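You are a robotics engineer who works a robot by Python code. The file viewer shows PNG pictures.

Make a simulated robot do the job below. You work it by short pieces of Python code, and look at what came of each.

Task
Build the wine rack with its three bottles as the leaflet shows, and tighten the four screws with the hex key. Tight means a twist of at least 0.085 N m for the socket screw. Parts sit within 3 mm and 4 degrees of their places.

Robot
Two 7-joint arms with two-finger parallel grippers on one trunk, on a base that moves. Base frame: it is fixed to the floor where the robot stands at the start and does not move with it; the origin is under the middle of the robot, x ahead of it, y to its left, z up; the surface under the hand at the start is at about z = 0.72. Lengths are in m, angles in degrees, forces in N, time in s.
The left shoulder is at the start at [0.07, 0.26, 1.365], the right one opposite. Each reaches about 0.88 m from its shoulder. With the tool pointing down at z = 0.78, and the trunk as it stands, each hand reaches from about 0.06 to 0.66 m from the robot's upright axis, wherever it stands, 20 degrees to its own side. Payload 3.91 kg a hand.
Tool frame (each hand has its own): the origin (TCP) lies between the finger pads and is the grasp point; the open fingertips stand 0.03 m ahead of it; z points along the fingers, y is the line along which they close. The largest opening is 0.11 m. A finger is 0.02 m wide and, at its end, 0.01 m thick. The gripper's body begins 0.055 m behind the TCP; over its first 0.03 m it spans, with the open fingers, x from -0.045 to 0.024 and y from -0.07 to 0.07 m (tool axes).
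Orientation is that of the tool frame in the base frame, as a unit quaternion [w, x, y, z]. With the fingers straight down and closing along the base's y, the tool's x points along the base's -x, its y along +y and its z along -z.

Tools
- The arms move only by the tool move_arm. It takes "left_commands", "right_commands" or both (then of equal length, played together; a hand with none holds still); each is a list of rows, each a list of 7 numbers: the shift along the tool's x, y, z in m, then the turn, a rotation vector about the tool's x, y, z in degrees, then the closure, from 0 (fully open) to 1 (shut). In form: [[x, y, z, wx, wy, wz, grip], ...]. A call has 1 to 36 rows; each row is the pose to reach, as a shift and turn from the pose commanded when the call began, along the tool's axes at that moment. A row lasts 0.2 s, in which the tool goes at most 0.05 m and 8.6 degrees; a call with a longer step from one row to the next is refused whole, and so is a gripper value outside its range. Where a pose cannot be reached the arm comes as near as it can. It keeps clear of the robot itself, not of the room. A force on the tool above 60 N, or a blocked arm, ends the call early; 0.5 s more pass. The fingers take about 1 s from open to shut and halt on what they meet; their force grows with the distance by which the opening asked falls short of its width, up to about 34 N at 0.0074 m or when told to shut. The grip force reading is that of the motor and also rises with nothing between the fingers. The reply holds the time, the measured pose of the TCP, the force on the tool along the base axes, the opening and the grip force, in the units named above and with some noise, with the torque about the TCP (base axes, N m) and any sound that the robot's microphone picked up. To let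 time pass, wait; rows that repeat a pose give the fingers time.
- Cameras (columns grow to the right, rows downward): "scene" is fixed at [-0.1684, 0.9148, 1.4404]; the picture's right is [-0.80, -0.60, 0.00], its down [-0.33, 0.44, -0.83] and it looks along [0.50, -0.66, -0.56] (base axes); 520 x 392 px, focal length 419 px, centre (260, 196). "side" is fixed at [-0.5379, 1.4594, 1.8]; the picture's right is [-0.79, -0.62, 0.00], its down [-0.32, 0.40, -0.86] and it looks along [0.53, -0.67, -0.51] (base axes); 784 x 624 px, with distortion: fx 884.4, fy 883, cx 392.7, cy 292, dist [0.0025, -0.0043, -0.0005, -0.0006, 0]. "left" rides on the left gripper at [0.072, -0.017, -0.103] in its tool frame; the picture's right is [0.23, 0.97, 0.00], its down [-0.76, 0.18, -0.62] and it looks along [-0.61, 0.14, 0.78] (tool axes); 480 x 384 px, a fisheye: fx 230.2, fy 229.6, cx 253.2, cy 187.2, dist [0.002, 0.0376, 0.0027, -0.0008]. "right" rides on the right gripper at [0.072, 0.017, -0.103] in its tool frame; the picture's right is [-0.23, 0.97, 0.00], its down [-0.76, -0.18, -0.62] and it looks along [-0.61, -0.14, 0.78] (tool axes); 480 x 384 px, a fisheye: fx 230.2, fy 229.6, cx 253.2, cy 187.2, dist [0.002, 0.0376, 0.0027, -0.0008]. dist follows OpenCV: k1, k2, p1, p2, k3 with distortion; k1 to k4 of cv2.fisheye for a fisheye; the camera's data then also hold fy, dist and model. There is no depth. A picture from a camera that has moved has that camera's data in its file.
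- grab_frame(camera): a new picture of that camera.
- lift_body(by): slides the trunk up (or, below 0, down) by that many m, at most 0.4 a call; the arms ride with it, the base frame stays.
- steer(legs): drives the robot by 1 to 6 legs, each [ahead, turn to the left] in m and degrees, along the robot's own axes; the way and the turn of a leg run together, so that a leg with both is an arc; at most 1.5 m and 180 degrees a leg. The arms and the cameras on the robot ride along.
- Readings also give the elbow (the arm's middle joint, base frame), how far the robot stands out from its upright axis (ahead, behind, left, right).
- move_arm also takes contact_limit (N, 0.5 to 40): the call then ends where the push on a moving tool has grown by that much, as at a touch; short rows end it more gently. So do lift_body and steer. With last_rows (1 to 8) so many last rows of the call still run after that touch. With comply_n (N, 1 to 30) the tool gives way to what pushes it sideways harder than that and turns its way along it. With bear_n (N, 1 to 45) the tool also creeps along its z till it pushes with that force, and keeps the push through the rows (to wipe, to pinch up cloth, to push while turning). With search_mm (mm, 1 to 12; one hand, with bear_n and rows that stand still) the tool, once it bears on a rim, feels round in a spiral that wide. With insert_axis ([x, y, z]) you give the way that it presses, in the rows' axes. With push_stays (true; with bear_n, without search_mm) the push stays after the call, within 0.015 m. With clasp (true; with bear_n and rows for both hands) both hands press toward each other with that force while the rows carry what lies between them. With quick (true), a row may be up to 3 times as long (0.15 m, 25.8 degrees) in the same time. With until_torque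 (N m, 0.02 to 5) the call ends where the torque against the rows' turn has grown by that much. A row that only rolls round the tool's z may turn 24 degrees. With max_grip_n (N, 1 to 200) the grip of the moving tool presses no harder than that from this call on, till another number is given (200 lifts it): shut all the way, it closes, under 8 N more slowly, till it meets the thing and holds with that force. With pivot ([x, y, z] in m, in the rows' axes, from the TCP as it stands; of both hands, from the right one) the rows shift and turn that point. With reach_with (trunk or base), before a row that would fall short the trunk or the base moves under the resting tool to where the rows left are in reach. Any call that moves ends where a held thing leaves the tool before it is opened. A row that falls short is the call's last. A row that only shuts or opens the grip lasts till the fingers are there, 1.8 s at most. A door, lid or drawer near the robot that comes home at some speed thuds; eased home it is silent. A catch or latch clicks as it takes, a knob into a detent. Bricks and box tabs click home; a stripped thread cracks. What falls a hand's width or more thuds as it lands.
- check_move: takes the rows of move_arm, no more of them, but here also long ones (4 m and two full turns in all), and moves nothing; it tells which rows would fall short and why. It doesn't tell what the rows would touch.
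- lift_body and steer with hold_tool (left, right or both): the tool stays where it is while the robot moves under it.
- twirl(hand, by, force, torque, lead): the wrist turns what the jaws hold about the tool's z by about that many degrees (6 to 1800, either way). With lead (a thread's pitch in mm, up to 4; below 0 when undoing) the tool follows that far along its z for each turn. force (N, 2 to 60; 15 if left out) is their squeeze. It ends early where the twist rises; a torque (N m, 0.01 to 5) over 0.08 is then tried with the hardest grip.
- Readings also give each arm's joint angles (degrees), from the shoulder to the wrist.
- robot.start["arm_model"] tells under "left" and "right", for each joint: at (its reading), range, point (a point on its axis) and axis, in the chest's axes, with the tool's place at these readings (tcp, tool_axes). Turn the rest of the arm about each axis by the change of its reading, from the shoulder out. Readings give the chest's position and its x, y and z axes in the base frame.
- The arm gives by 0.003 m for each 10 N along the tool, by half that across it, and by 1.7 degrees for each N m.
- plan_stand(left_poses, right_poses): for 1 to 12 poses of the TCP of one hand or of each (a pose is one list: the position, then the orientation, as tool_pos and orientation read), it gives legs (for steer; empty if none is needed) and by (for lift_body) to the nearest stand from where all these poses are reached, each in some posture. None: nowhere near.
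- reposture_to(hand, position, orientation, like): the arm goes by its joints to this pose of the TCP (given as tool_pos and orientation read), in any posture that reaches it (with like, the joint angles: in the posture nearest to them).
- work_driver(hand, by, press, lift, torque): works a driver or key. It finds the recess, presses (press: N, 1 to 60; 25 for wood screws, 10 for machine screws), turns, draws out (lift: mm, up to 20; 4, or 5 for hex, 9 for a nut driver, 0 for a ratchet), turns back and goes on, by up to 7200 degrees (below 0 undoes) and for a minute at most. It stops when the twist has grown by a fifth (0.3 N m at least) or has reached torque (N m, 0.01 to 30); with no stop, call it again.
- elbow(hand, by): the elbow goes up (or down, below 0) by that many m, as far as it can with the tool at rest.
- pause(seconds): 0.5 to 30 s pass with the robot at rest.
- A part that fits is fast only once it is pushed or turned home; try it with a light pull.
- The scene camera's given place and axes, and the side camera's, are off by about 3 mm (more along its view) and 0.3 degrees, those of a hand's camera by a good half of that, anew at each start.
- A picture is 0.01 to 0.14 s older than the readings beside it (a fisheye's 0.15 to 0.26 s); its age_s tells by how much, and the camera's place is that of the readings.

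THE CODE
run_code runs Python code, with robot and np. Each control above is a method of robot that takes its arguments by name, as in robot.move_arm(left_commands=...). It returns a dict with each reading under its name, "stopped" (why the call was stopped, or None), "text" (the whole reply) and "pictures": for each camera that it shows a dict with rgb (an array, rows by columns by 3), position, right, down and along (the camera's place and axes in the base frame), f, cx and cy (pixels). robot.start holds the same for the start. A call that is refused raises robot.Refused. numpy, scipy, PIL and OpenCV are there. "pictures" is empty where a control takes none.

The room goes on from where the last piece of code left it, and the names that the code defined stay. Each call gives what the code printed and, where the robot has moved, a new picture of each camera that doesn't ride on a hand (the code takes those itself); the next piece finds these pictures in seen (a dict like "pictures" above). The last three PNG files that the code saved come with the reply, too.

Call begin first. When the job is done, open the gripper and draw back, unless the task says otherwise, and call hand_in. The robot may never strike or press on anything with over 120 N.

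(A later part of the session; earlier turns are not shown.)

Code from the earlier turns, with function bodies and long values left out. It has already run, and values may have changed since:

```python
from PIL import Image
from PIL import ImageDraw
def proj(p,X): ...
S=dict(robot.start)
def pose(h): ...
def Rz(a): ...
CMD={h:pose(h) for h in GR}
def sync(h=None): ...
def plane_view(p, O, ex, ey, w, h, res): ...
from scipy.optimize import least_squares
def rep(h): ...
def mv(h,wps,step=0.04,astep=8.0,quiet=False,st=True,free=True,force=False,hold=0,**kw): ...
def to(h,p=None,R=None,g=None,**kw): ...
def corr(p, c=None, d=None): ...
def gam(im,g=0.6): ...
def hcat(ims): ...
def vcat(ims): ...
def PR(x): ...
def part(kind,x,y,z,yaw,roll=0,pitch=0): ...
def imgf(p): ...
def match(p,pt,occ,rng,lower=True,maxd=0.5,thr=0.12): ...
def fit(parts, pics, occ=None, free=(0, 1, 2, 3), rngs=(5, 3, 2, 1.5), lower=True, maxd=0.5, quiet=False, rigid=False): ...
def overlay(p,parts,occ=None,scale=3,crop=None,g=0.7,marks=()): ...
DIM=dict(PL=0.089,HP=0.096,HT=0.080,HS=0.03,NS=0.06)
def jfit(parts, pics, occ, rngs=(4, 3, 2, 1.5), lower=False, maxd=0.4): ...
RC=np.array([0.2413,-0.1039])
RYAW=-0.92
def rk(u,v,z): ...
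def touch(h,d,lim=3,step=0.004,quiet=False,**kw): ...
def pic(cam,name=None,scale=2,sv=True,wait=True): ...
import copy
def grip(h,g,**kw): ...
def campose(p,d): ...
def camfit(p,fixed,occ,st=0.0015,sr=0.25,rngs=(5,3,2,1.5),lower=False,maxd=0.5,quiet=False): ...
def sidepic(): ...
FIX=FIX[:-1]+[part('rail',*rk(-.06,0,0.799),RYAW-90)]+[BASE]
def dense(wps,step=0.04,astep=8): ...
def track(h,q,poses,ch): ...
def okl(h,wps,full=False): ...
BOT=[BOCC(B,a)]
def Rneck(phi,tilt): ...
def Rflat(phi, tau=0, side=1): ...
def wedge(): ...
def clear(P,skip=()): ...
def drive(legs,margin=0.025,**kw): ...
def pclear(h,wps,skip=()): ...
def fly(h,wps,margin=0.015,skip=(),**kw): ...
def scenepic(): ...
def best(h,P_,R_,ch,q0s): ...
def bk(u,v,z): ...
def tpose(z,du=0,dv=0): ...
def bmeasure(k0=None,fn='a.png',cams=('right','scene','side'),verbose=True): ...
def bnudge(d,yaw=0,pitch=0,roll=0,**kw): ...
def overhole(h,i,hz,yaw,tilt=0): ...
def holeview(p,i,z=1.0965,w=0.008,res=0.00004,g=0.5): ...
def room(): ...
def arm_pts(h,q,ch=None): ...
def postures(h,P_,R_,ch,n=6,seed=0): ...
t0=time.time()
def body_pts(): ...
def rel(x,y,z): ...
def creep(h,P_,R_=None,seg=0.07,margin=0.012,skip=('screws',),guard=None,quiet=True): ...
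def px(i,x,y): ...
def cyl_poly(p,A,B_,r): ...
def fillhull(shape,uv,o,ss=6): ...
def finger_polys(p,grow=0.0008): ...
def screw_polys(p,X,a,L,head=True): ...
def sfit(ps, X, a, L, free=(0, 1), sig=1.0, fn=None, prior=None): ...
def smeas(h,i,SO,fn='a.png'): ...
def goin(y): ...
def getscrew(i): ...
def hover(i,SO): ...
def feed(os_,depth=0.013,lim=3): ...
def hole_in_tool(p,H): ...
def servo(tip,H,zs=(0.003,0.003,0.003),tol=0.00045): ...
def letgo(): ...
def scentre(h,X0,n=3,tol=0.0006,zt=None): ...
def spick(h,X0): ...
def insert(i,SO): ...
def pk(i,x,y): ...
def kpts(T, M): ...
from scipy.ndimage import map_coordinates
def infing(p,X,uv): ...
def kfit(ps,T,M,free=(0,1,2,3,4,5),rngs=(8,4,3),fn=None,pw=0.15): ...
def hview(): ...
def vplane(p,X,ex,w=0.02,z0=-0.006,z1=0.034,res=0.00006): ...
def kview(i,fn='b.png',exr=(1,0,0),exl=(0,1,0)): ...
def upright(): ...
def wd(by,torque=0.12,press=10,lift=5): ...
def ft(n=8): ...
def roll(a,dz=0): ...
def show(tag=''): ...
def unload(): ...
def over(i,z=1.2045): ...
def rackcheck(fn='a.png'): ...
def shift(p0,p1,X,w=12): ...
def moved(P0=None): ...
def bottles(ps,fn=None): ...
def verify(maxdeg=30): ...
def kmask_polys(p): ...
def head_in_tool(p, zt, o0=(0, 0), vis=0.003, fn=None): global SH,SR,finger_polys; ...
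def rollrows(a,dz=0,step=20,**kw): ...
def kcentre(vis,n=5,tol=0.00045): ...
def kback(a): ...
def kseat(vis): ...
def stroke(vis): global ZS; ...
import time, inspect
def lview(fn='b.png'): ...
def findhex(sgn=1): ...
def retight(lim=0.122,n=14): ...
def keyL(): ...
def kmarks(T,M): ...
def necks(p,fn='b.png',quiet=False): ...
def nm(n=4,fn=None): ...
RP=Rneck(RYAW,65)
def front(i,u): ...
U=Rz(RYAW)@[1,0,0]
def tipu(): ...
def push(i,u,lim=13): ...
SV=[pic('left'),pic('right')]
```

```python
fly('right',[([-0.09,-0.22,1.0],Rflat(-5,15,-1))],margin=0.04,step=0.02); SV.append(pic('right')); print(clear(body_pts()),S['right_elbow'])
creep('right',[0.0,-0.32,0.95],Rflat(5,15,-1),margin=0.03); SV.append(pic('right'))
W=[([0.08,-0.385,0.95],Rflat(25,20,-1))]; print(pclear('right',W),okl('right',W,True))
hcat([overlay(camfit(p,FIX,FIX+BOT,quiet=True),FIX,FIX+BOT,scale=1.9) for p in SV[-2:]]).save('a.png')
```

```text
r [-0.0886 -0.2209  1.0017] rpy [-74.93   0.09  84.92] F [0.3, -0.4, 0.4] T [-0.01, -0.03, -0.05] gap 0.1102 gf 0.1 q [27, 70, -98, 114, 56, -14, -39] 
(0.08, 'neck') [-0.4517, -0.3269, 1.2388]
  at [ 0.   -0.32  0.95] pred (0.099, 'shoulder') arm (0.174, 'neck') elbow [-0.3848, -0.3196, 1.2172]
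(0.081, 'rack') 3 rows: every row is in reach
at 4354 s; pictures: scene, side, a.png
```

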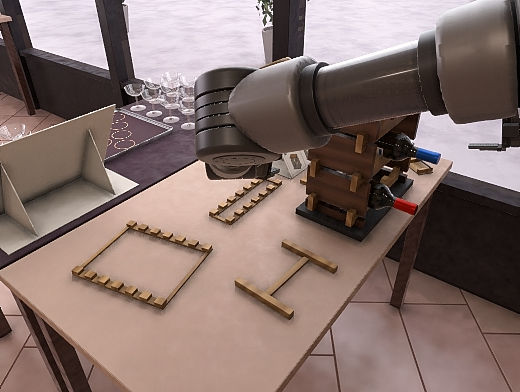

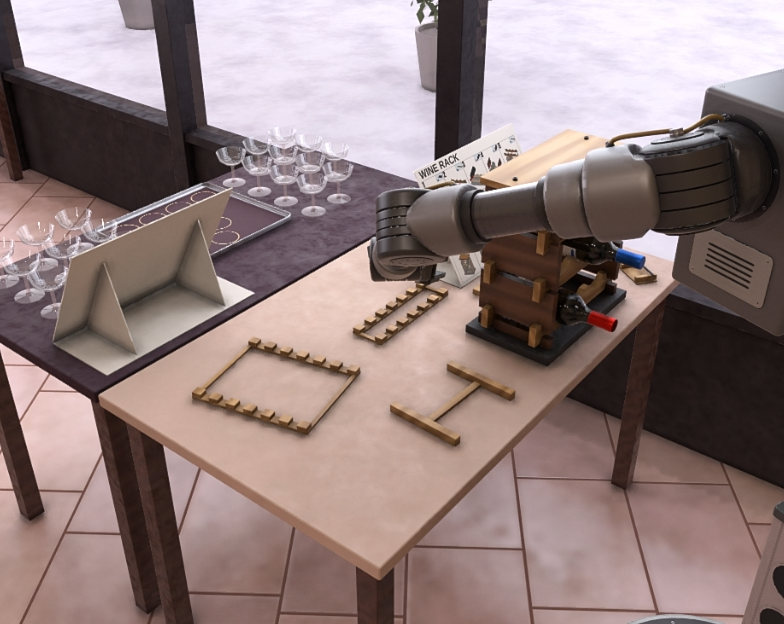

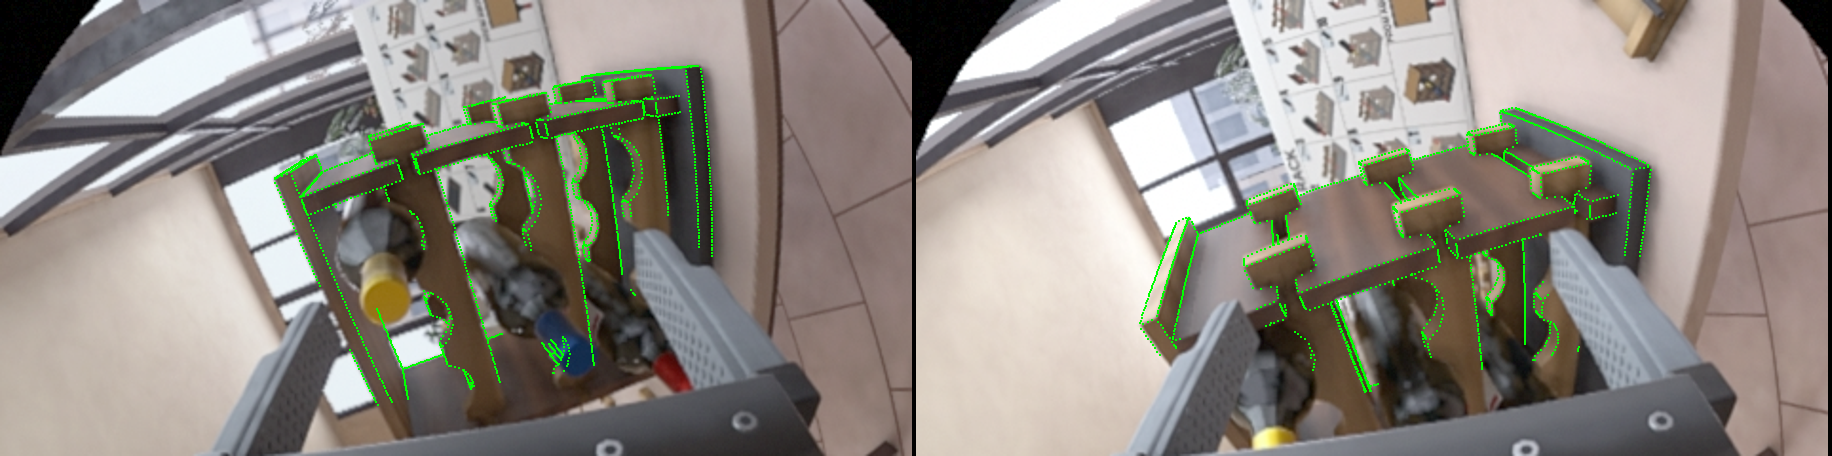

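```python
creep('right',[0.06,-0.375,0.95],Rflat(38,20,-1),margin=0.03); SV.append(pic('right')); print(clear(body_pts()))
from scipy.sparse import lil_matrix
def survey(pics,rngs=(3,2,1.5,1.5),maxd=0.55):
    K=copy.deepcopy(FIX); K[14]['x'][:3]=rk(0,0,1.0965); groups=[[0,1,15]]+[[i] for i in range(2,15)]; n=len(groups); x0=[k['x'].copy() for k in K]; z=np.zeros(4*n+6*len(pics))
    def cam(i,z): return campose(pics[i],z[4*n+6*i:4*n+6*i+6]*np.r_[[.0015]*3,[np.radians(.25)]*3])
    def px(g,j,z):
        d=z[4*g:4*g+4]; x=x0[j].copy(); c=np.mean([x0[a][:3] for a in groups[g]],0); x[:3]=c+Rz(d[3]*0.3)@(x[:3]-c)+Rz(RYAW)@d[:3]*0.001; x[3]+=d[3]*0.3; return x
    for p in pics: imgf(p)
    for rng in rngs:
        for g,G in enumerate(groups):
            for j in G: K[j]['x']=px(g,j,z)
        M=[(i,g,j,m) for i in range(len(pics)) for c in [cam(i,z)] for g,G in enumerate(groups) for j in G for m in [match(c,K[j],K+BOT,rng,False,maxd if 'tool' in pics[i] else 3)] if m is not None and len(m[0])]
        fs=max(0.4,rng/4); N=sum(len(m[3][0]) for m in M); Sp=lil_matrix((N+len(z),len(z))); r0=0
        for i,g,j,m in M: Sp[r0:r0+len(m[0]),4*g:4*g+4]=1; Sp[r0:r0+len(m[0]),4*n+6*i:4*n+6*i+6]=1; r0+=len(m[0])
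        for a in range(len(z)): Sp[N+a,a]=1
        def f(z):
            cs=[cam(i,z) for i in range(len(pics))]; r=[]
            for i,g,j,(P,uv,nn,w) in M:
                x=px(g,j,z); r.append(((proj(cs[i],P@PR(x).T+x[:3])-uv)*nn).sum(1)*w)
            r=np.concatenate(r); return np.r_[np.sign(r)*fs*np.sqrt(np.log1p((r/fs)**2)),z[:4*n]*0.15,z[4*n:]*0.7]
        so=least_squares(f,z,jac_sparsity=Sp,max_nfev=15); z=so.x
    Z=z[:4*n].reshape(-1,4)*[1,1,1,0.3]; b=Z[0]; print('base u v z mm, yaw',b.round(2),'n',N,'med %.2f'%np.median(np.abs(so.fun[:N])))
    for g,G in list(enumerate(groups))[1:]:
        j=G[0]; c=Rz(-RYAW)@(x0[j][:3]-np.r_[RC,0])*1000; d=Z[g,:3]-b[:3]-np.radians(b[3])*np.array([-c[1],c[0],0])
        print('%2d %-7s at %s  off %s |%.1f| yaw %.2f'%(j,K[j]['kind'] if isinstance(K[j]['kind'],str) else 'board',c.round(0),d.round(1),np.linalg.norm(d),Z[g,3]-b[3]))
    for g,G in enumerate(groups):
        for j in G: K[j]['x']=px(g,j,z)
    return K,[cam(i,z) for i in range(len(pics))],b
t0=time.time(); K1,C1,b1=survey(SV); print(time.time()-t0)
overlay(C1[-1],K1,K1+BOT,scale=2.5).save('a.png')
```

```text
Traceback (most recent call last):
  File "code295", line 1, in <module>
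    creep('right',[0.06,-0.375,0.95],Rflat(38,20,-1),margin=0.03); SV.append(pic('right')); print(clear(body_pts()))
    ~~~~~^^^^^^^^^^^^^^^^^^^^^^^^^^^^^^^^^^^^^^^^^^^^^^^^^^^^^^^^
  File "code174", line 8, in creep
    mv(h,[(p,R)],step=0.015,quiet=True,st=(i==n),**kw)
    ~~^^^^^^^^^^^^^^^^^^^^^^^^^^^^^^^^^^^^^^^^^^^^^^^^
  File "code15", line 11, in mv
    if 'short' in c['text']: raise RuntimeError('NOT MOVED: '+c['text'])
                             ^^^^^^^^^^^^^^^^^^^^^^^^^^^^^^^^^^^^^^^^^^^
RuntimeError: NOT MOVED: right hand would fall short: row 3 (row 3: the arm is stretched; short by 0.007 m and 2.0 degrees; the last pose is in reach with the trunk moved by -0.15 m; with reach_with the robot looks for a place from which the rows are in reach)
at 4356 s; pictures: scene, side
```

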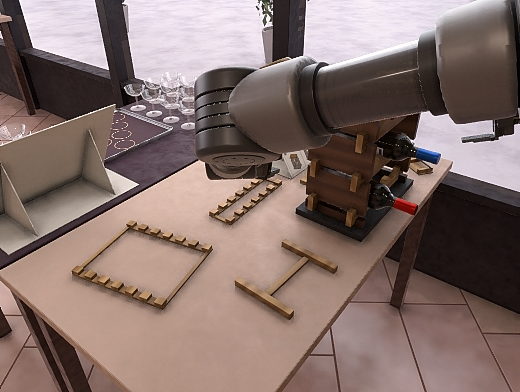

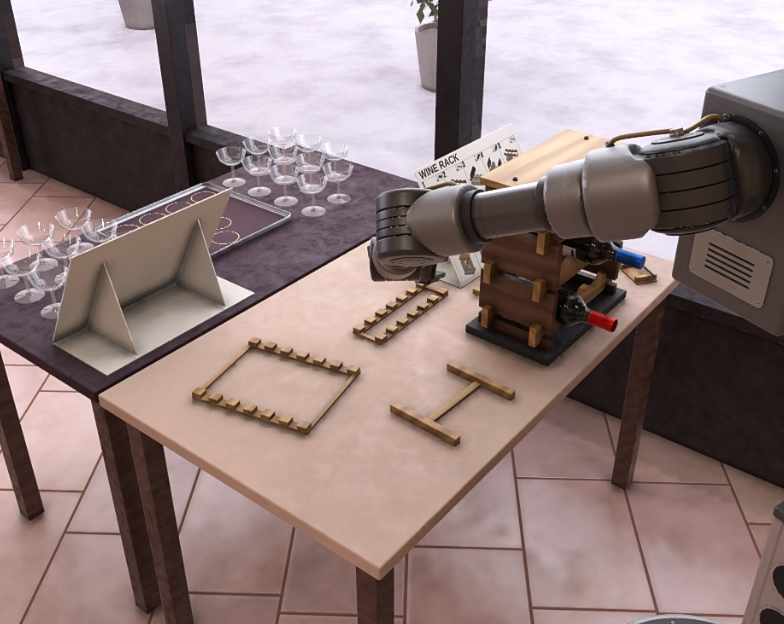

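```python
SV.append(pic('right')); rep('right'); print(clear(body_pts()))
from scipy.sparse import lil_matrix
def survey(pics,rngs=(3,2,1.5,1.5),maxd=0.55):
    K=copy.deepcopy(FIX); K[14]['x'][:3]=rk(0,0,1.0965); groups=[[0,1,15]]+[[i] for i in range(2,15)]; n=len(groups); x0=[k['x'].copy() for k in K]; z=np.zeros(4*n+6*len(pics))
    def cam(i,z): return campose(pics[i],z[4*n+6*i:4*n+6*i+6]*np.r_[[.0015]*3,[np.radians(.25)]*3])
    def px(g,j,z):
        d=z[4*g:4*g+4]; x=x0[j].copy(); c=np.mean([x0[a][:3] for a in groups[g]],0); x[:3]=c+Rz(d[3]*0.3)@(x[:3]-c)+Rz(RYAW)@d[:3]*0.001; x[3]+=d[3]*0.3; return x
    for p in pics: imgf(p)
    for rng in rngs:
        for g,G in enumerate(groups):
            for j in G: K[j]['x']=px(g,j,z)
        M=[(i,g,j,m) for i in range(len(pics)) for c in [cam(i,z)] for g,G in enumerate(groups) for j in G for m in [match(c,K[j],K+BOT,rng,False,maxd if 'tool' in pics[i] else 3)] if m is not None and len(m[0])]
        fs=max(0.4,rng/4); N=sum(len(m[3][0]) for m in M); Sp=lil_matrix((N+len(z),len(z))); r0=0
        for i,g,j,m in M: Sp[r0:r0+len(m[0]),4*g:4*g+4]=1; Sp[r0:r0+len(m[0]),4*n+6*i:4*n+6*i+6]=1; r0+=len(m[0])
        for a in range(len(z)): Sp[N+a,a]=1
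        def f(z):
            cs=[cam(i,z) for i in range(len(pics))]; r=[]
            for i,g,j,(P,uv,nn,w) in M:
                x=px(g,j,z); r.append(((proj(cs[i],P@PR(x).T+x[:3])-uv)*nn).sum(1)*w)
            r=np.concatenate(r); return np.r_[np.sign(r)*fs*np.sqrt(np.log1p((r/fs)**2)),z[:4*n]*0.15,z[4*n:]*0.7]
        so=least_squares(f,z,jac_sparsity=Sp,max_nfev=15); z=so.x
    Z=z[:4*n].reshape(-1,4)*[1,1,1,0.3]; b=Z[0]; print('base u v z mm, yaw',b.round(2),'n',N,'med %.2f'%np.median(np.abs(so.fun[:N])))
    for g,G in list(enumerate(groups))[1:]:
        j=G[0]; c=Rz(-RYAW)@(x0[j][:3]-np.r_[RC,0])*1000; d=Z[g,:3]-b[:3]-np.radians(b[3])*np.array([-c[1],c[0],0])
        print('%2d %-7s at %s  off %s |%.1f| yaw %.2f'%(j,K[j]['kind'] if isinstance(K[j]['kind'],str) else 'board',c.round(0),d.round(1),np.linalg.norm(d),Z[g,3]-b[3]))
    for g,G in enumerate(groups):
        for j in G: K[j]['x']=px(g,j,z)
    return K,[cam(i,z) for i in range(len(pics))],b
t0=time.time(); K1,C1,b1=survey(SV); print(time.time()-t0)
overlay(C1[-1],K1,K1+BOT,scale=2.5).save('a.png')
```

```text
r [ 0.0296 -0.3466  0.9511] rpy [-72.58   0.46 111.42] F [0.0, -1.5, -0.3] T [0.02, 0.01, -0.03] gap 0.1102 gf 0.1 q [45, 55, -96, 56, 30, 37, -12] 
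(0.086, 'rack')
base u v z mm, yaw [-1.72 -0.27 -1.2   0.08] n 6640 med 0.22
 2 rail    at [ 60.   0. 799.]  off [-0.6  0.2 -0.1] |0.6| yaw 0.03
 3 rail    at [-60.  -0. 799.]  off [ 0.7 -0.1  0.5] |0.8| yaw -0.14
 4 panel   at [  0. 145. 879.]  off [ 0.3 -0.  -0.5] |0.6| yaw 0.23
 5 panel   at [  -0. -145.  879.]  off [-0.3  0.6  0. ] |0.6| yaw -0.06
 6 rail    at [ 60.   0. 909.]  off [ 0.4 -0.  -0.6] |0.8| yaw 0.01
 7 rail    at [-60.  -0. 909.]  off [ 1.4 -0.2  0.2] |1.4| yaw -0.19
 8 panel   at [  0. 145. 988.]  off [ 1.3 -0.6  0.6] |1.5| yaw -0.12
 9 panel   at [  -0. -145.  988.]  off [0.6 0.3 0.5] |0.8| yaw -0.18
10 rail    at [  60.    0. 1018.]  off [ 1.7  0.  -0.2] |1.7| yaw 0.09
11 rail    at [ -60.   -0. 1018.]  off [ 2.5 -0.2 -0.1] |2.5| yaw -0.15
12 tpanel  at [  -0. -145. 1082.]  off [ 0.9 -0.   0. ] |0.9| yaw -0.49
13 tpanel  at [   0.  145. 1082.]  off [ 2.  -1.  -0.2] |2.3| yaw -0.21
14 board   at [   0.    0. 1096.]  off [ 2.3 -1.  -0.8] |2.6| yaw -0.19
24.269484043121338
at 4357 s; pictures: scene, side, a.png
```

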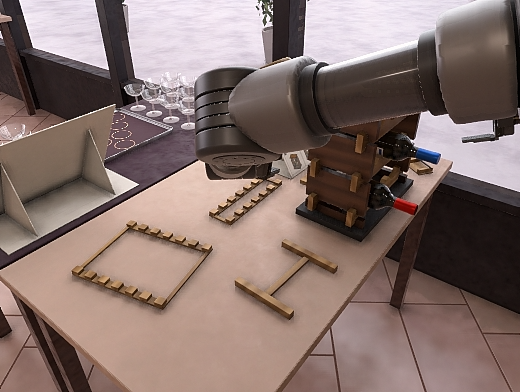

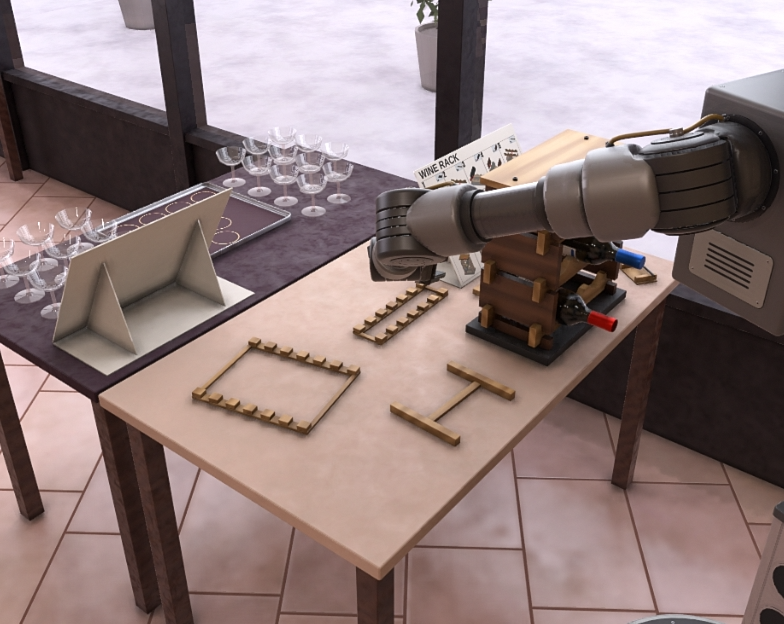

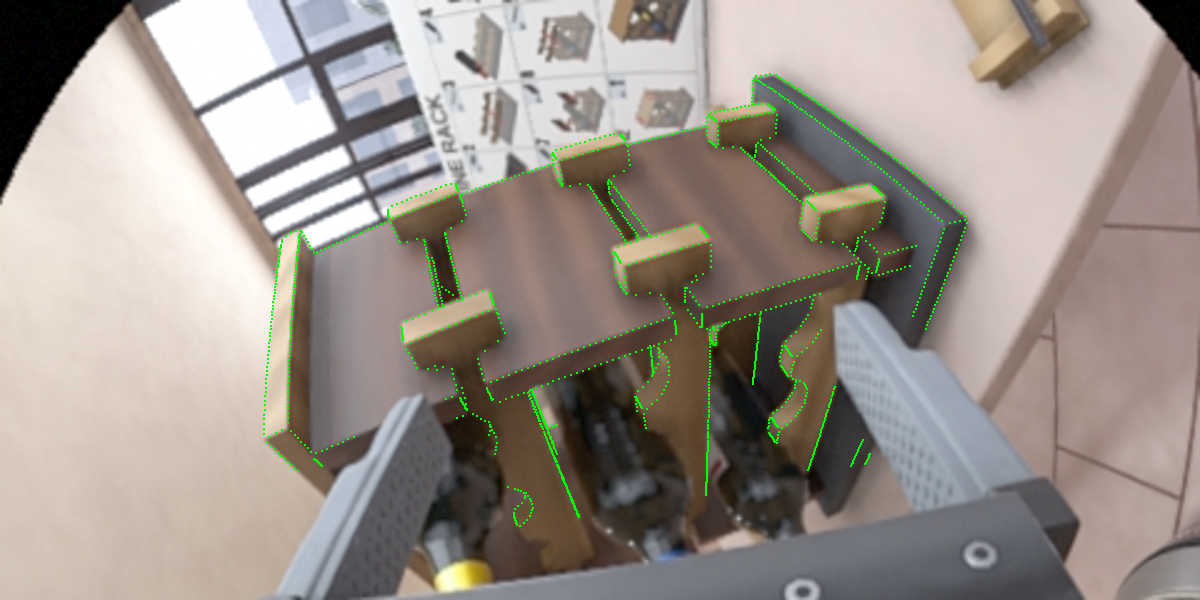

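```python
SV2=[]
for P_,R_ in [([0.27,0.15,0.93],Rflat(-65,10,1)),([0.21,0.15,0.92],Rflat(-50,10,1)),([0.14,0.15,0.92],Rflat(-45,10,1))]:
    print(okl('left',[(P_,R_)])); creep('left',P_,R_,margin=0.03); SV2.append(pic('left')); print(SV2[-1]['position'],SV2[-1]['along'])
vcat([overlay(camfit(p,K1,K1+BOT,quiet=True),K1,K1+BOT,scale=2.2) for p in SV2]).save('a.png')
```

```text
3 rows: every row is in reach
  at [0.27 0.15 0.93] pred (0.038, 'rack') arm (0.157, 'rack') elbow [0.0739, 0.533, 1.1456]
[0.2893 0.274  0.9309] [-0.2127 -0.9771  0.0007]
2 rows: every row is in reach
  at [0.21 0.15 0.92] pred (0.042, 'rack') arm (0.139, 'rack') elbow [0.0441, 0.5392, 1.1075]
[0.1988 0.2743 0.9228] [ 0.046  -0.9989 -0.0012]
2 rows: every row is in reach
  at [0.14 0.15 0.92] pred (0.043, 'rack') arm (0.163, 'rack') elbow [0.0087, 0.5351, 1.0847]
[0.1171 0.2753 0.9213] [ 0.1373 -0.9905  0.0096]
at 4368 s; pictures: scene, side, a.png
```

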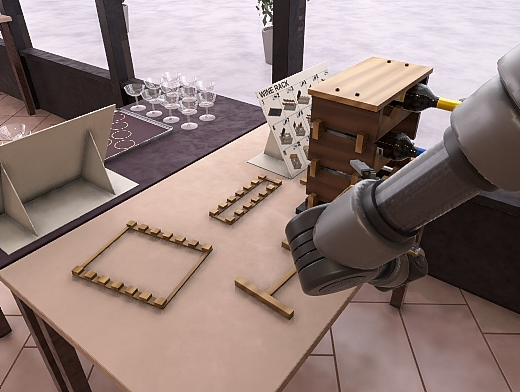

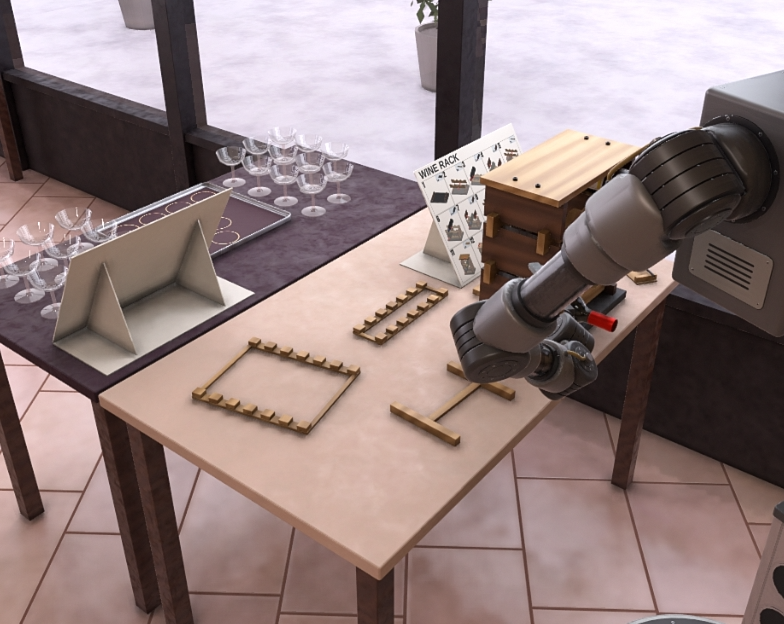

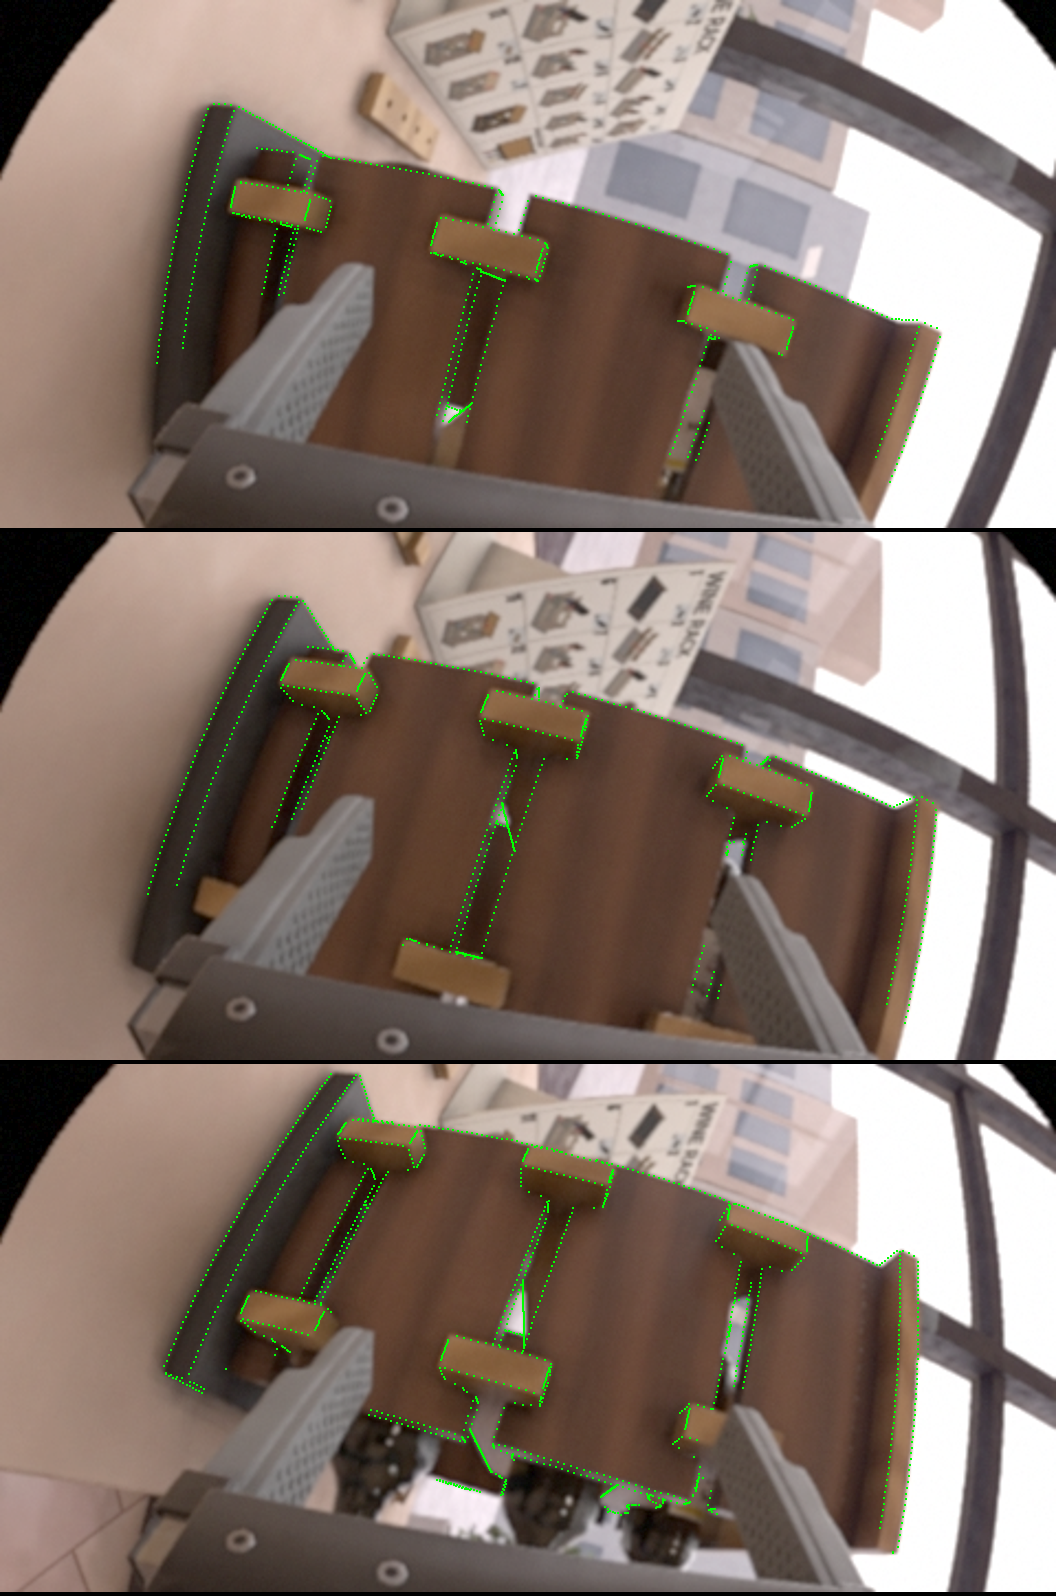

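```python
def edge_u(p,v,u0,zs,w=0.006):
    us=np.arange(-w,w,0.0001); out=[]
    for z in zs:
        X=np.array([rk(u0+u,v,z+dz) for dz in(-0.002,0,0.002) for u in us]); uv=proj(p,X)-0.5
        pr_=np.stack([map_coordinates(p['rgb'][...,c].astype(float),[uv[:,1],uv[:,0]],order=3,mode='nearest',prefilter=True) for c in range(3)],-1).reshape(3,-1,3).mean(0)
        a,b=pr_[:20].mean(0),pr_[-20:].mean(0); f=np.clip((pr_-b)@(a-b)/max(((a-b)**2).sum(),1e-6),0,1); out.append((-w+f.sum()*0.0001,np.linalg.norm(a-b)))
    return np.array(out)
print(DIM)
Kb=[K1[i] for i in(0,1,15,2,3,4,5)]
for p in SV2+[SV[4]]:
    c=camfit(p,K1,K1+BOT,quiet=True)
    print('cam u %.3f'%((c['position']-np.r_[RC,0])@U))
    zs=np.array([0.80,0.82,0.84,0.855,0.87,0.90,0.915,0.935,0.955,0.975,1.008,1.025,1.045,1.065])
    e=edge_u(c,0.1528,DIM['PL'],zs); print(' back edge',np.c_[zs*1000,e[:,0]*1000,e[:,1]].round(1).T)
    for u0 in(0.06,-0.06):
        o=[]
        for zc in(0.776,0.886,0.9955):
            a=edge_u(c,0.174,u0-0.0078,[zc-0.012,zc,zc+0.012],0.005); b=edge_u(c,0.174,u0+0.0078,[zc-0.012,zc,zc+0.012],0.005); o.append(((a[:,0].mean()+b[:,0].mean())*500).round(1))
        print(' rail ends',u0,o)
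c=camfit(SV2[0],K1,K1+BOT,quiet=True)
A=gam(Image.fromarray(plane_view(c,rk(0.03,0.1528,0.72),[0,0,1],U,0.39,0.09,0.00022)),0.7); dd=ImageDraw.Draw(A,'RGBA'); y=(DIM['PL']-0.03)/0.00022; dd.line([(0,y),(A.width,y)],fill=(0,255,0,120)); A.save('a.png')
```

```text
{'PL': 0.089, 'HP': 0.096, 'HT': 0.08, 'HS': 0.03, 'NS': 0.06}
cam u 0.042
 back edge [[ 800.   820.   840.   855.   870.   900.   915.   935.   955.   975.  1008.  1025.  1045.  1065. ]
 [  -1.     0.4    1.    -0.5   -1.3   -0.4   -0.4   -0.4   -0.5   -0.4    0.1    0.7    0.2   -0.3]
 [ 181.9  169.6  173.5  245.1  243.4  329.5  210.9  189.4  208.2  214.1  231.5  312.4  221.6  350. ]]
 rail ends 0.06 [np.float64(-1.9), np.float64(-1.3), np.float64(-1.1)]
 rail ends -0.06 [np.float64(-0.8), np.float64(-0.9), np.float64(0.6)]
cam u -0.050
 back edge [[ 800.   820.   840.   855.   870.   900.   915.   935.   955.   975.  1008.  1025.  1045.  1065. ]
 [  -1.2   -0.8    0.5   -1.4   -0.5   -0.7   -1.5   -0.8   -0.7   -0.7   -0.5   -0.7   -0.7   -0.8]
 [  91.   139.3  203.8  133.5  205.1  229.9  127.1  251.2  189.9  203.8  214.9  355.   358.9  357.2]]
 rail ends 0.06 [np.float64(-1.4), np.float64(-1.2), np.float64(-0.4)]
 rail ends -0.06 [np.float64(-0.9), np.float64(-0.1), np.float64(0.1)]
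cam u -0.130
 back edge [[ 800.   820.   840.   855.   870.   900.   915.   935.   955.   975.  1008.  1025.  1045.  1065. ]
 [  -1.2   -1.7    1.1   -1.6   -0.8    0.1   -0.2   -0.8   -0.8   -0.8   -0.6   -0.6   -0.6   -1.4]
 [ 158.1  214.4  139.6  184.7   31.8  110.6  103.8  240.4  179.9  162.1  148.5  156.7  229.4  341.3]]
 rail ends 0.06 [np.float64(-1.3), np.float64(-0.7), np.float64(-0.2)]
 rail ends -0.06 [np.float64(-1.3), np.float64(-0.5), np.float64(1.0)]
cam u -0.085
 back edge [[ 800.   820.   840.   855.   870.   900.   915.   935.   955.   975.  1008.  1025.  1045.  1065. ]
 [  -1.    -1.9   -0.2   -0.4   -1.4    1.6   -0.8    0.1    0.1    0.2   -0.5    0.6    0.8    0.6]
 [  89.6  139.8  173.7   95.5  221.8  161.6  211.5  188.8  254.7  143.1  184.4  153.6  163.3  154.3]]
 rail ends 0.06 [np.float64(-1.1), np.float64(-0.9), np.float64(-0.2)]
 rail ends -0.06 [np.float64(-1.0), np.float64(-0.9), np.float64(0.3)]
at 4368 s; pictures: a.png
```

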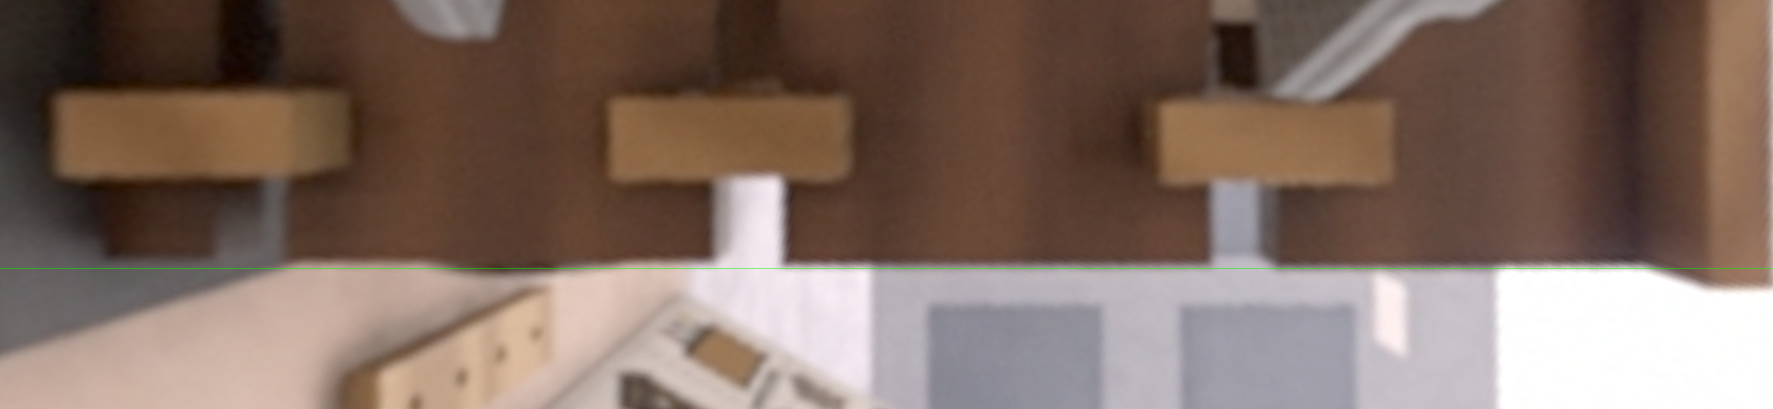

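```python
creep('left',[0.17,0.27,1.0],Rflat(-75,15,1),margin=0.03)
creep('right',[-0.10,-0.28,0.97],Rflat(5,15,-1),margin=0.03)
drive([[0.11,0]]); sync(); rep('left'); rep('right'); print(clear(body_pts()),S['left_elbow'],S['right_elbow'])
RL=Rflat(-90+RYAW,15,1)
def back8(u,z=0.94,v=0.137): return rk(u+0.010,v,z)-RL[:,2]*0.03
print(okl('left',[([0.37,0.2,0.98],RL),(back8(0.11),RL),(back8(0.085),RL)],True))
```

```text
at [0.17 0.27 1.  ] pred (0.15, 'rack') arm (0.253, 'stand') elbow [0.0795, 0.6834, 1.2349]
  at [-0.1  -0.28  0.97] pred (0.113, 'neck') arm (0.24, 'neck') elbow [-0.4525, -0.3326, 1.2544]
clearance (0.092, 'neck') base [-0.2755, 0.2537, -20.0] chest [-0.2726, 0.2523, 1.3828] None []
l [0.2721 0.2333 0.9992] rpy [  74.89   -0.24 -165.13] F [0.1, 0.1, 0.9] T [-0.01, 0.02, -0.02] gap 0.11 gf 0.0 q [60, 49, -117, 101, 29, 2, -29] 
r [ 0.003  -0.3161  0.9726] rpy [-74.82  -0.11  95.19] F [0.0, 0.4, 0.3] T [-0.01, -0.05, -0.02] gap 0.1102 gf 0.2 q [31, 72, -101, 97, 48, 6, -24] 
(0.094, 'shoulder') [0.1832, 0.6466, 1.232] [-0.348, -0.3696, 1.2566]
7 rows: every row is in reach
at 4381 s; pictures: scene, side
```

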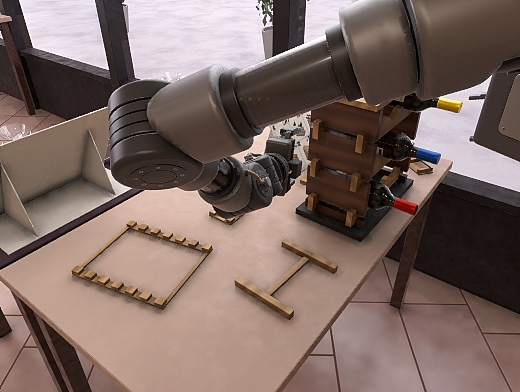

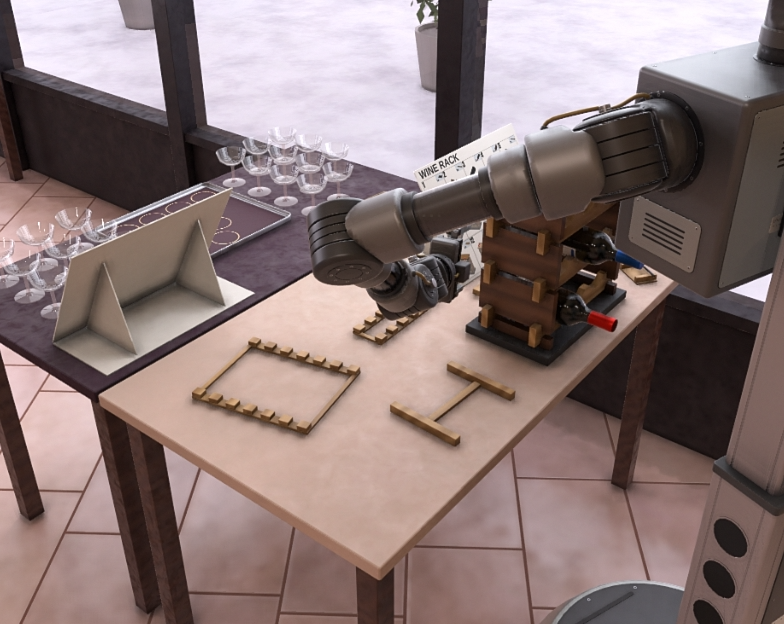

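```python
grip('left',1.0)
creep('left',[0.37,0.19,0.97],RL,margin=0.03)
creep('left',back8(0.125,v=0.19),RL,margin=0.01)
to('left',back8(0.112),RL,step=0.006,contact_limit=2.5); print(clear(body_pts()))
def fing():
    t,R=pose('left'); X=t+R@[-0.01,0,0.022]; return (Rz(-RYAW)@(X-np.r_[RC,0]))*1000
print(fing())
pl=camfit(pic('left'),K1,K1+BOT); pr=camfit(pic('right'),K1,K1+BOT); sc=scenepic()
hcat([overlay(pl,K1,K1+BOT,scale=2.2),overlay(sc,[],scale=3,crop=(260,70,400,246))]).save('a.png')
```

```text
l [0.2713 0.2334 0.9999] rpy [  74.89   -0.24 -165.13] F [0.1, -0.4, -0.8] T [0.0, 0.0, -0.02] gap 0.0 gf 23.8 q [60, 49, -117, 101, 29, 2, -29] 
  at [0.37 0.19 0.97] pred (0.091, 'rack') arm (0.209, 'rack') elbow [0.2129, 0.5514, 1.2125]
  at [0.38  0.113 0.948] pred (0.039, 'rack') arm (0.137, 'rack') elbow [0.2024, 0.4644, 1.182]
l [0.3671 0.0595 0.9481] rpy [ 75.04   0.17 178.83] F [-0.1, 0.2, -1.0] T [-0.01, -0.02, 0.02] gap 0.0 gf 23.9 q [58, 14, -106, 41, 17, 37, -17] 
(0.023, 'rack')
[113.0859 144.1873 942.3922]
cam moved mm [-0.7  1.3 -1.1] deg [ 0.03  0.07 -0.04] n 540 med 0.30
cam moved mm [ 1.1  0.7 -0.5] deg [-0.1  -0.07  0.13] n 685 med 0.18
at 4396 s; pictures: scene, side, a.png
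```

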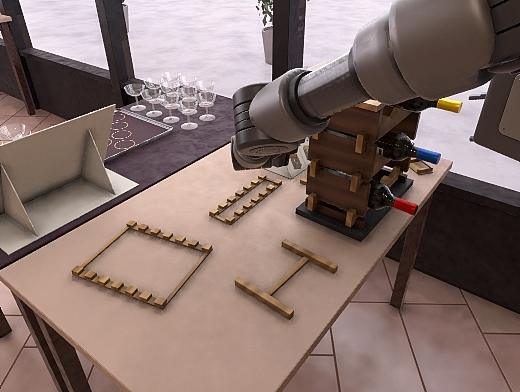

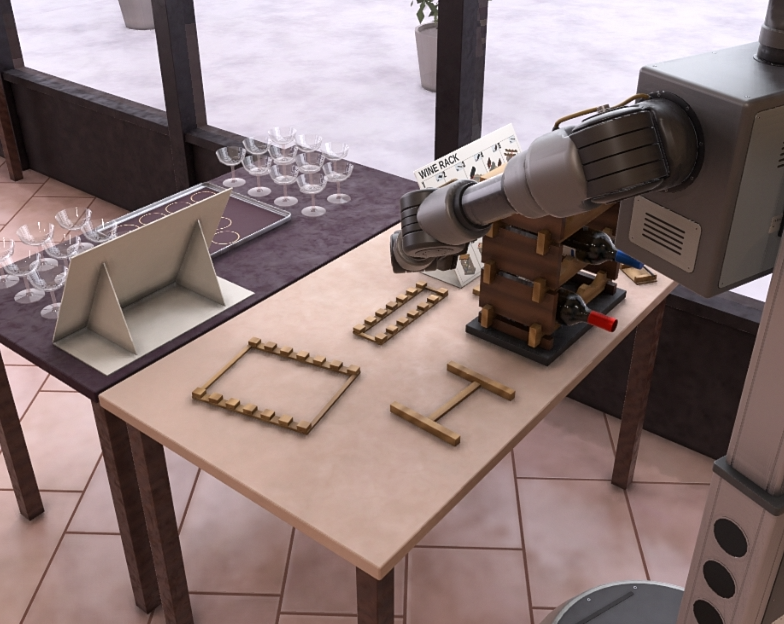

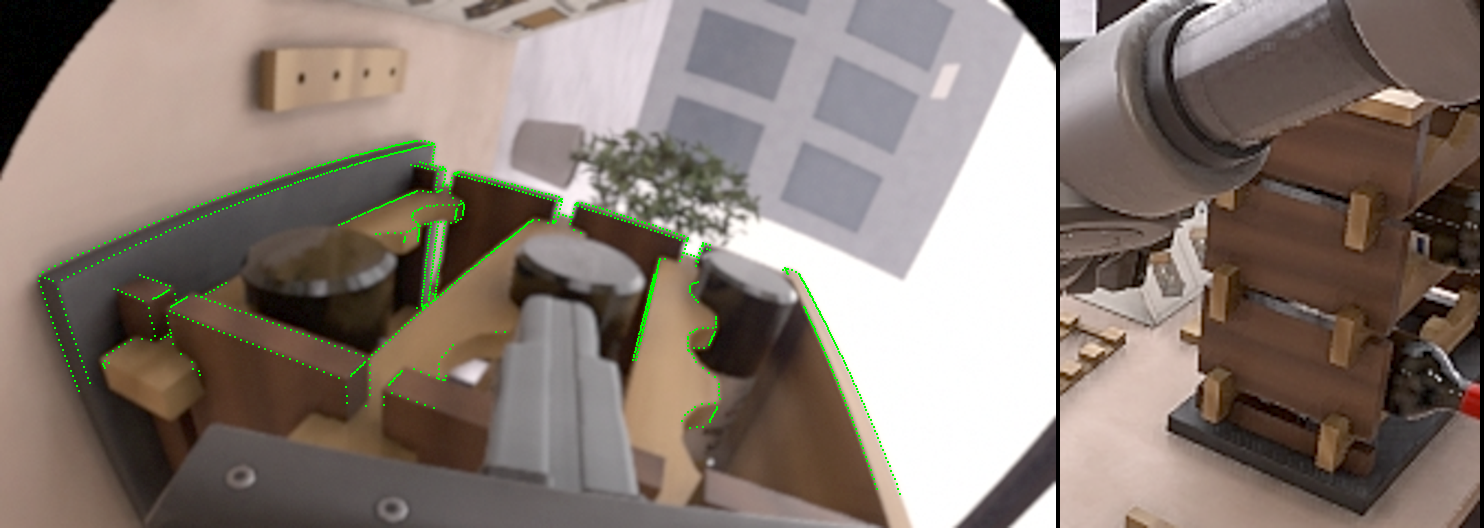

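```python
def avgpic(fn,n=4):
    P=[fn() for i in range(n)]; p=dict(P[0]); p['rgb']=np.mean([q['rgb'] for q in P],0).round().astype(np.uint8)
    for k in list(p):
        if k not in P[0] or k.startswith('_') or k in('f_','imgf','F'): p.pop(k)
    return p
REF=[avgpic(scenepic),avgpic(sidepic)]; print(REF[0].keys())
PTS=[('base',rk(-0.104,0.179,0.735)),('rail1F',rk(-0.06,0.17,0.78)),('rail2F',rk(-0.06,0.17,0.89)),('rail2B',rk(0.06,0.17,0.89)),('rail3F',rk(-0.06,0.17,1.0)),('red',rk(-0.19,0.0875,0.819))]
def ushift():
    now=[avgpic(scenepic),avgpic(sidepic)]
    for nm_,X in PTS: print('%-7s'%nm_,[shift(a_,b_,X).round(1).tolist() for a_,b_ in zip(REF,now)],end=' | ')
    print()
to('left',back8(0.097),RL,step=0.003,contact_limit=1.5); print(fing())
st=touch('left',-U*0.012,lim=1.2,step=0.0006); print(fing()); ushift()
```

```text
dict_keys(['position', 'right', 'down', 'along', 'f', 'cx', 'cy', 'age_s', 'rgb', 'others'])
l [0.3502 0.0589 0.9486] rpy [ 75.21   0.01 178.85] F [-0.8, -0.7, 0.6] T [0.01, -0.01, 0.0] gap 0.0 gf 23.8 q [58, 16, -108, 48, 17, 33, -18] 
[ 96.1896 143.2964 942.9802]
  ! stopped in row 15 (left hand): the force on the tool changed by as much as was asked; the commanded pose now lies on the row's line, as far along as the tool got []
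touch [0.3448 0.0601 0.9481] [0.3, -0.2, -0.3] -> l [0.3455 0.0606 0.949 ] rpy [ 75.04   0.17 178.83] F [-0.1, -0.3, -0.2] T [-0.02, 0.02, -0.03] gap 0.0 gf 23.7 q [59, 17, -111, 50, 21, 31, -16] 
[ 91.471  144.9403 943.2922]
base    [[0.0, 0.2], [-0.0, -0.1]] | rail1F  [[0.1, -0.2], [-0.0, 0.0]] | rail2F  [[0.1, 0.2], [0.0, -0.2]] | rail2B  [[-1.4, 1.6], [-0.1, 0.2]] | rail3F  [[-0.0, -0.1], [0.0, -0.2]] | red     [[-0.0, -0.0], [-0.2, 0.3]] |
at 4412 s; pictures: scene, side
```

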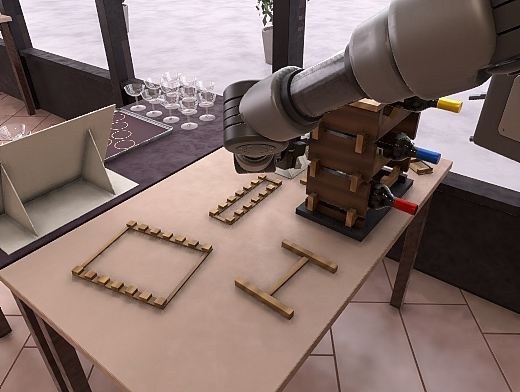

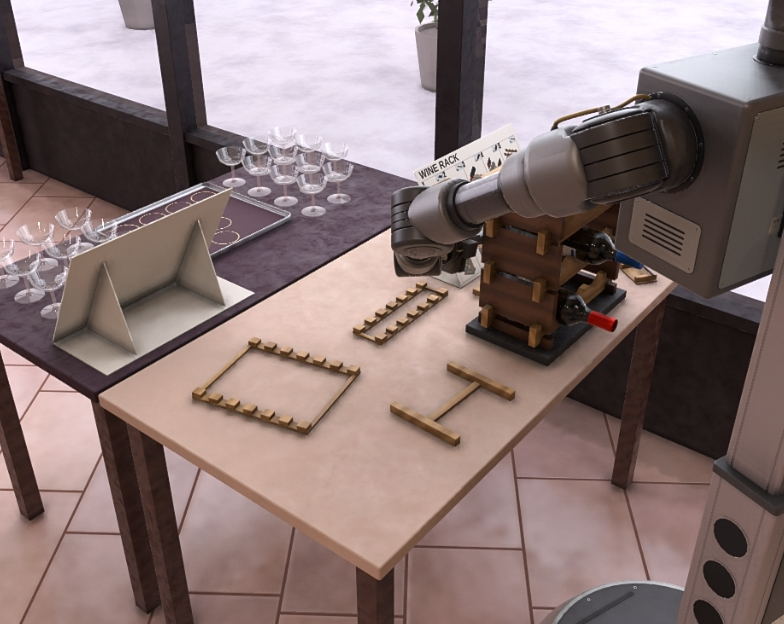

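```python
def r3():
    now=[avgpic(scenepic),avgpic(sidepic)]; o={nm_:np.mean([shift(a_,b_,X) for a_,b_ in zip(REF,now)],0).round(1).tolist() for nm_,X in PTS if nm_!='rail2B'}; print('   ',o); return o['rail3F'][0]
for k in range(5):
    t,R=CMD['left']; mv('left',[(t-U*0.0011,R)],step=0.0004,contact_limit=10,free=False,quiet=True,hold=1); print(fing().round(1),S['left_contact_force'],S['stopped'])
    s_=r3()
    if s_<-1.1 or S['stopped'] or abs(S['left_contact_force'][0])>12: break
```

```text
[ 89.8 144.9 943.3] [3.6, 1.7, 0.7] None
    {'base': [0.0, 0.0], 'rail1F': [-0.1, -0.2], 'rail2F': [-0.6, -0.3], 'rail3F': [-1.2, -0.3], 'red': [-0.2, 0.0]}
at 4420 s; pictures: scene, side
```

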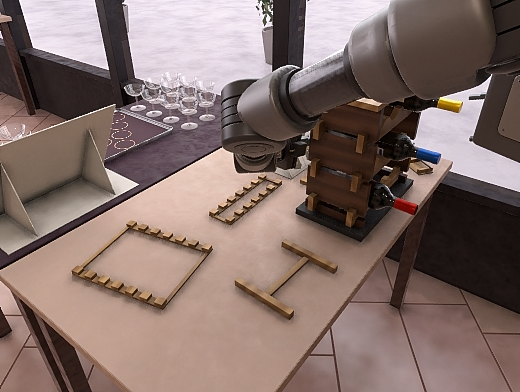

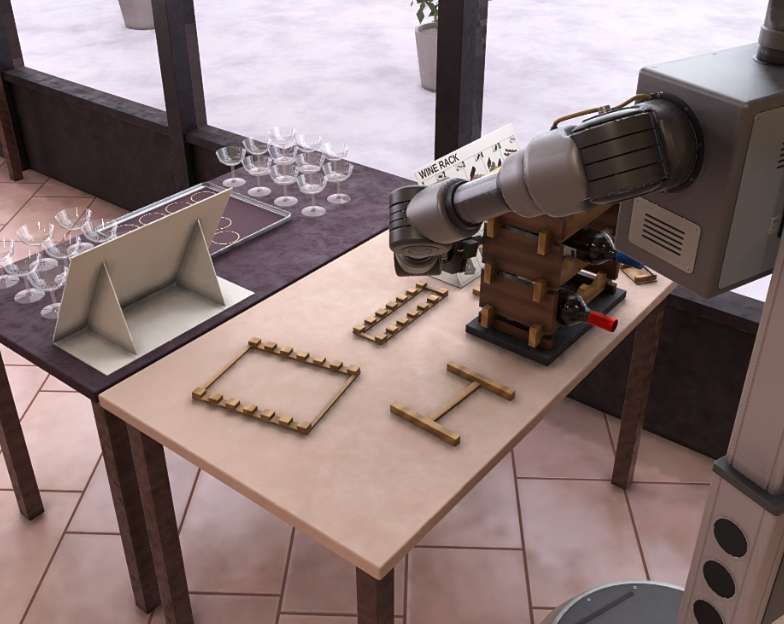

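```python
t,R=CMD['left']; mv('left',[(t+U*0.005,R)],step=0.0007,free=False,quiet=True); print(fing().round(1),S['left_contact_force']); r3()
```

```text
[ 92.9 144.4 943.3] [-0.5, 0.5, 1.0]
    {'base': [-0.0, 0.0], 'rail1F': [-0.2, -0.0], 'rail2F': [-0.9, -0.6], 'rail3F': [-2.2, 0.4], 'red': [-0.2, -0.1]}
at 4427 s; pictures: scene, side
```

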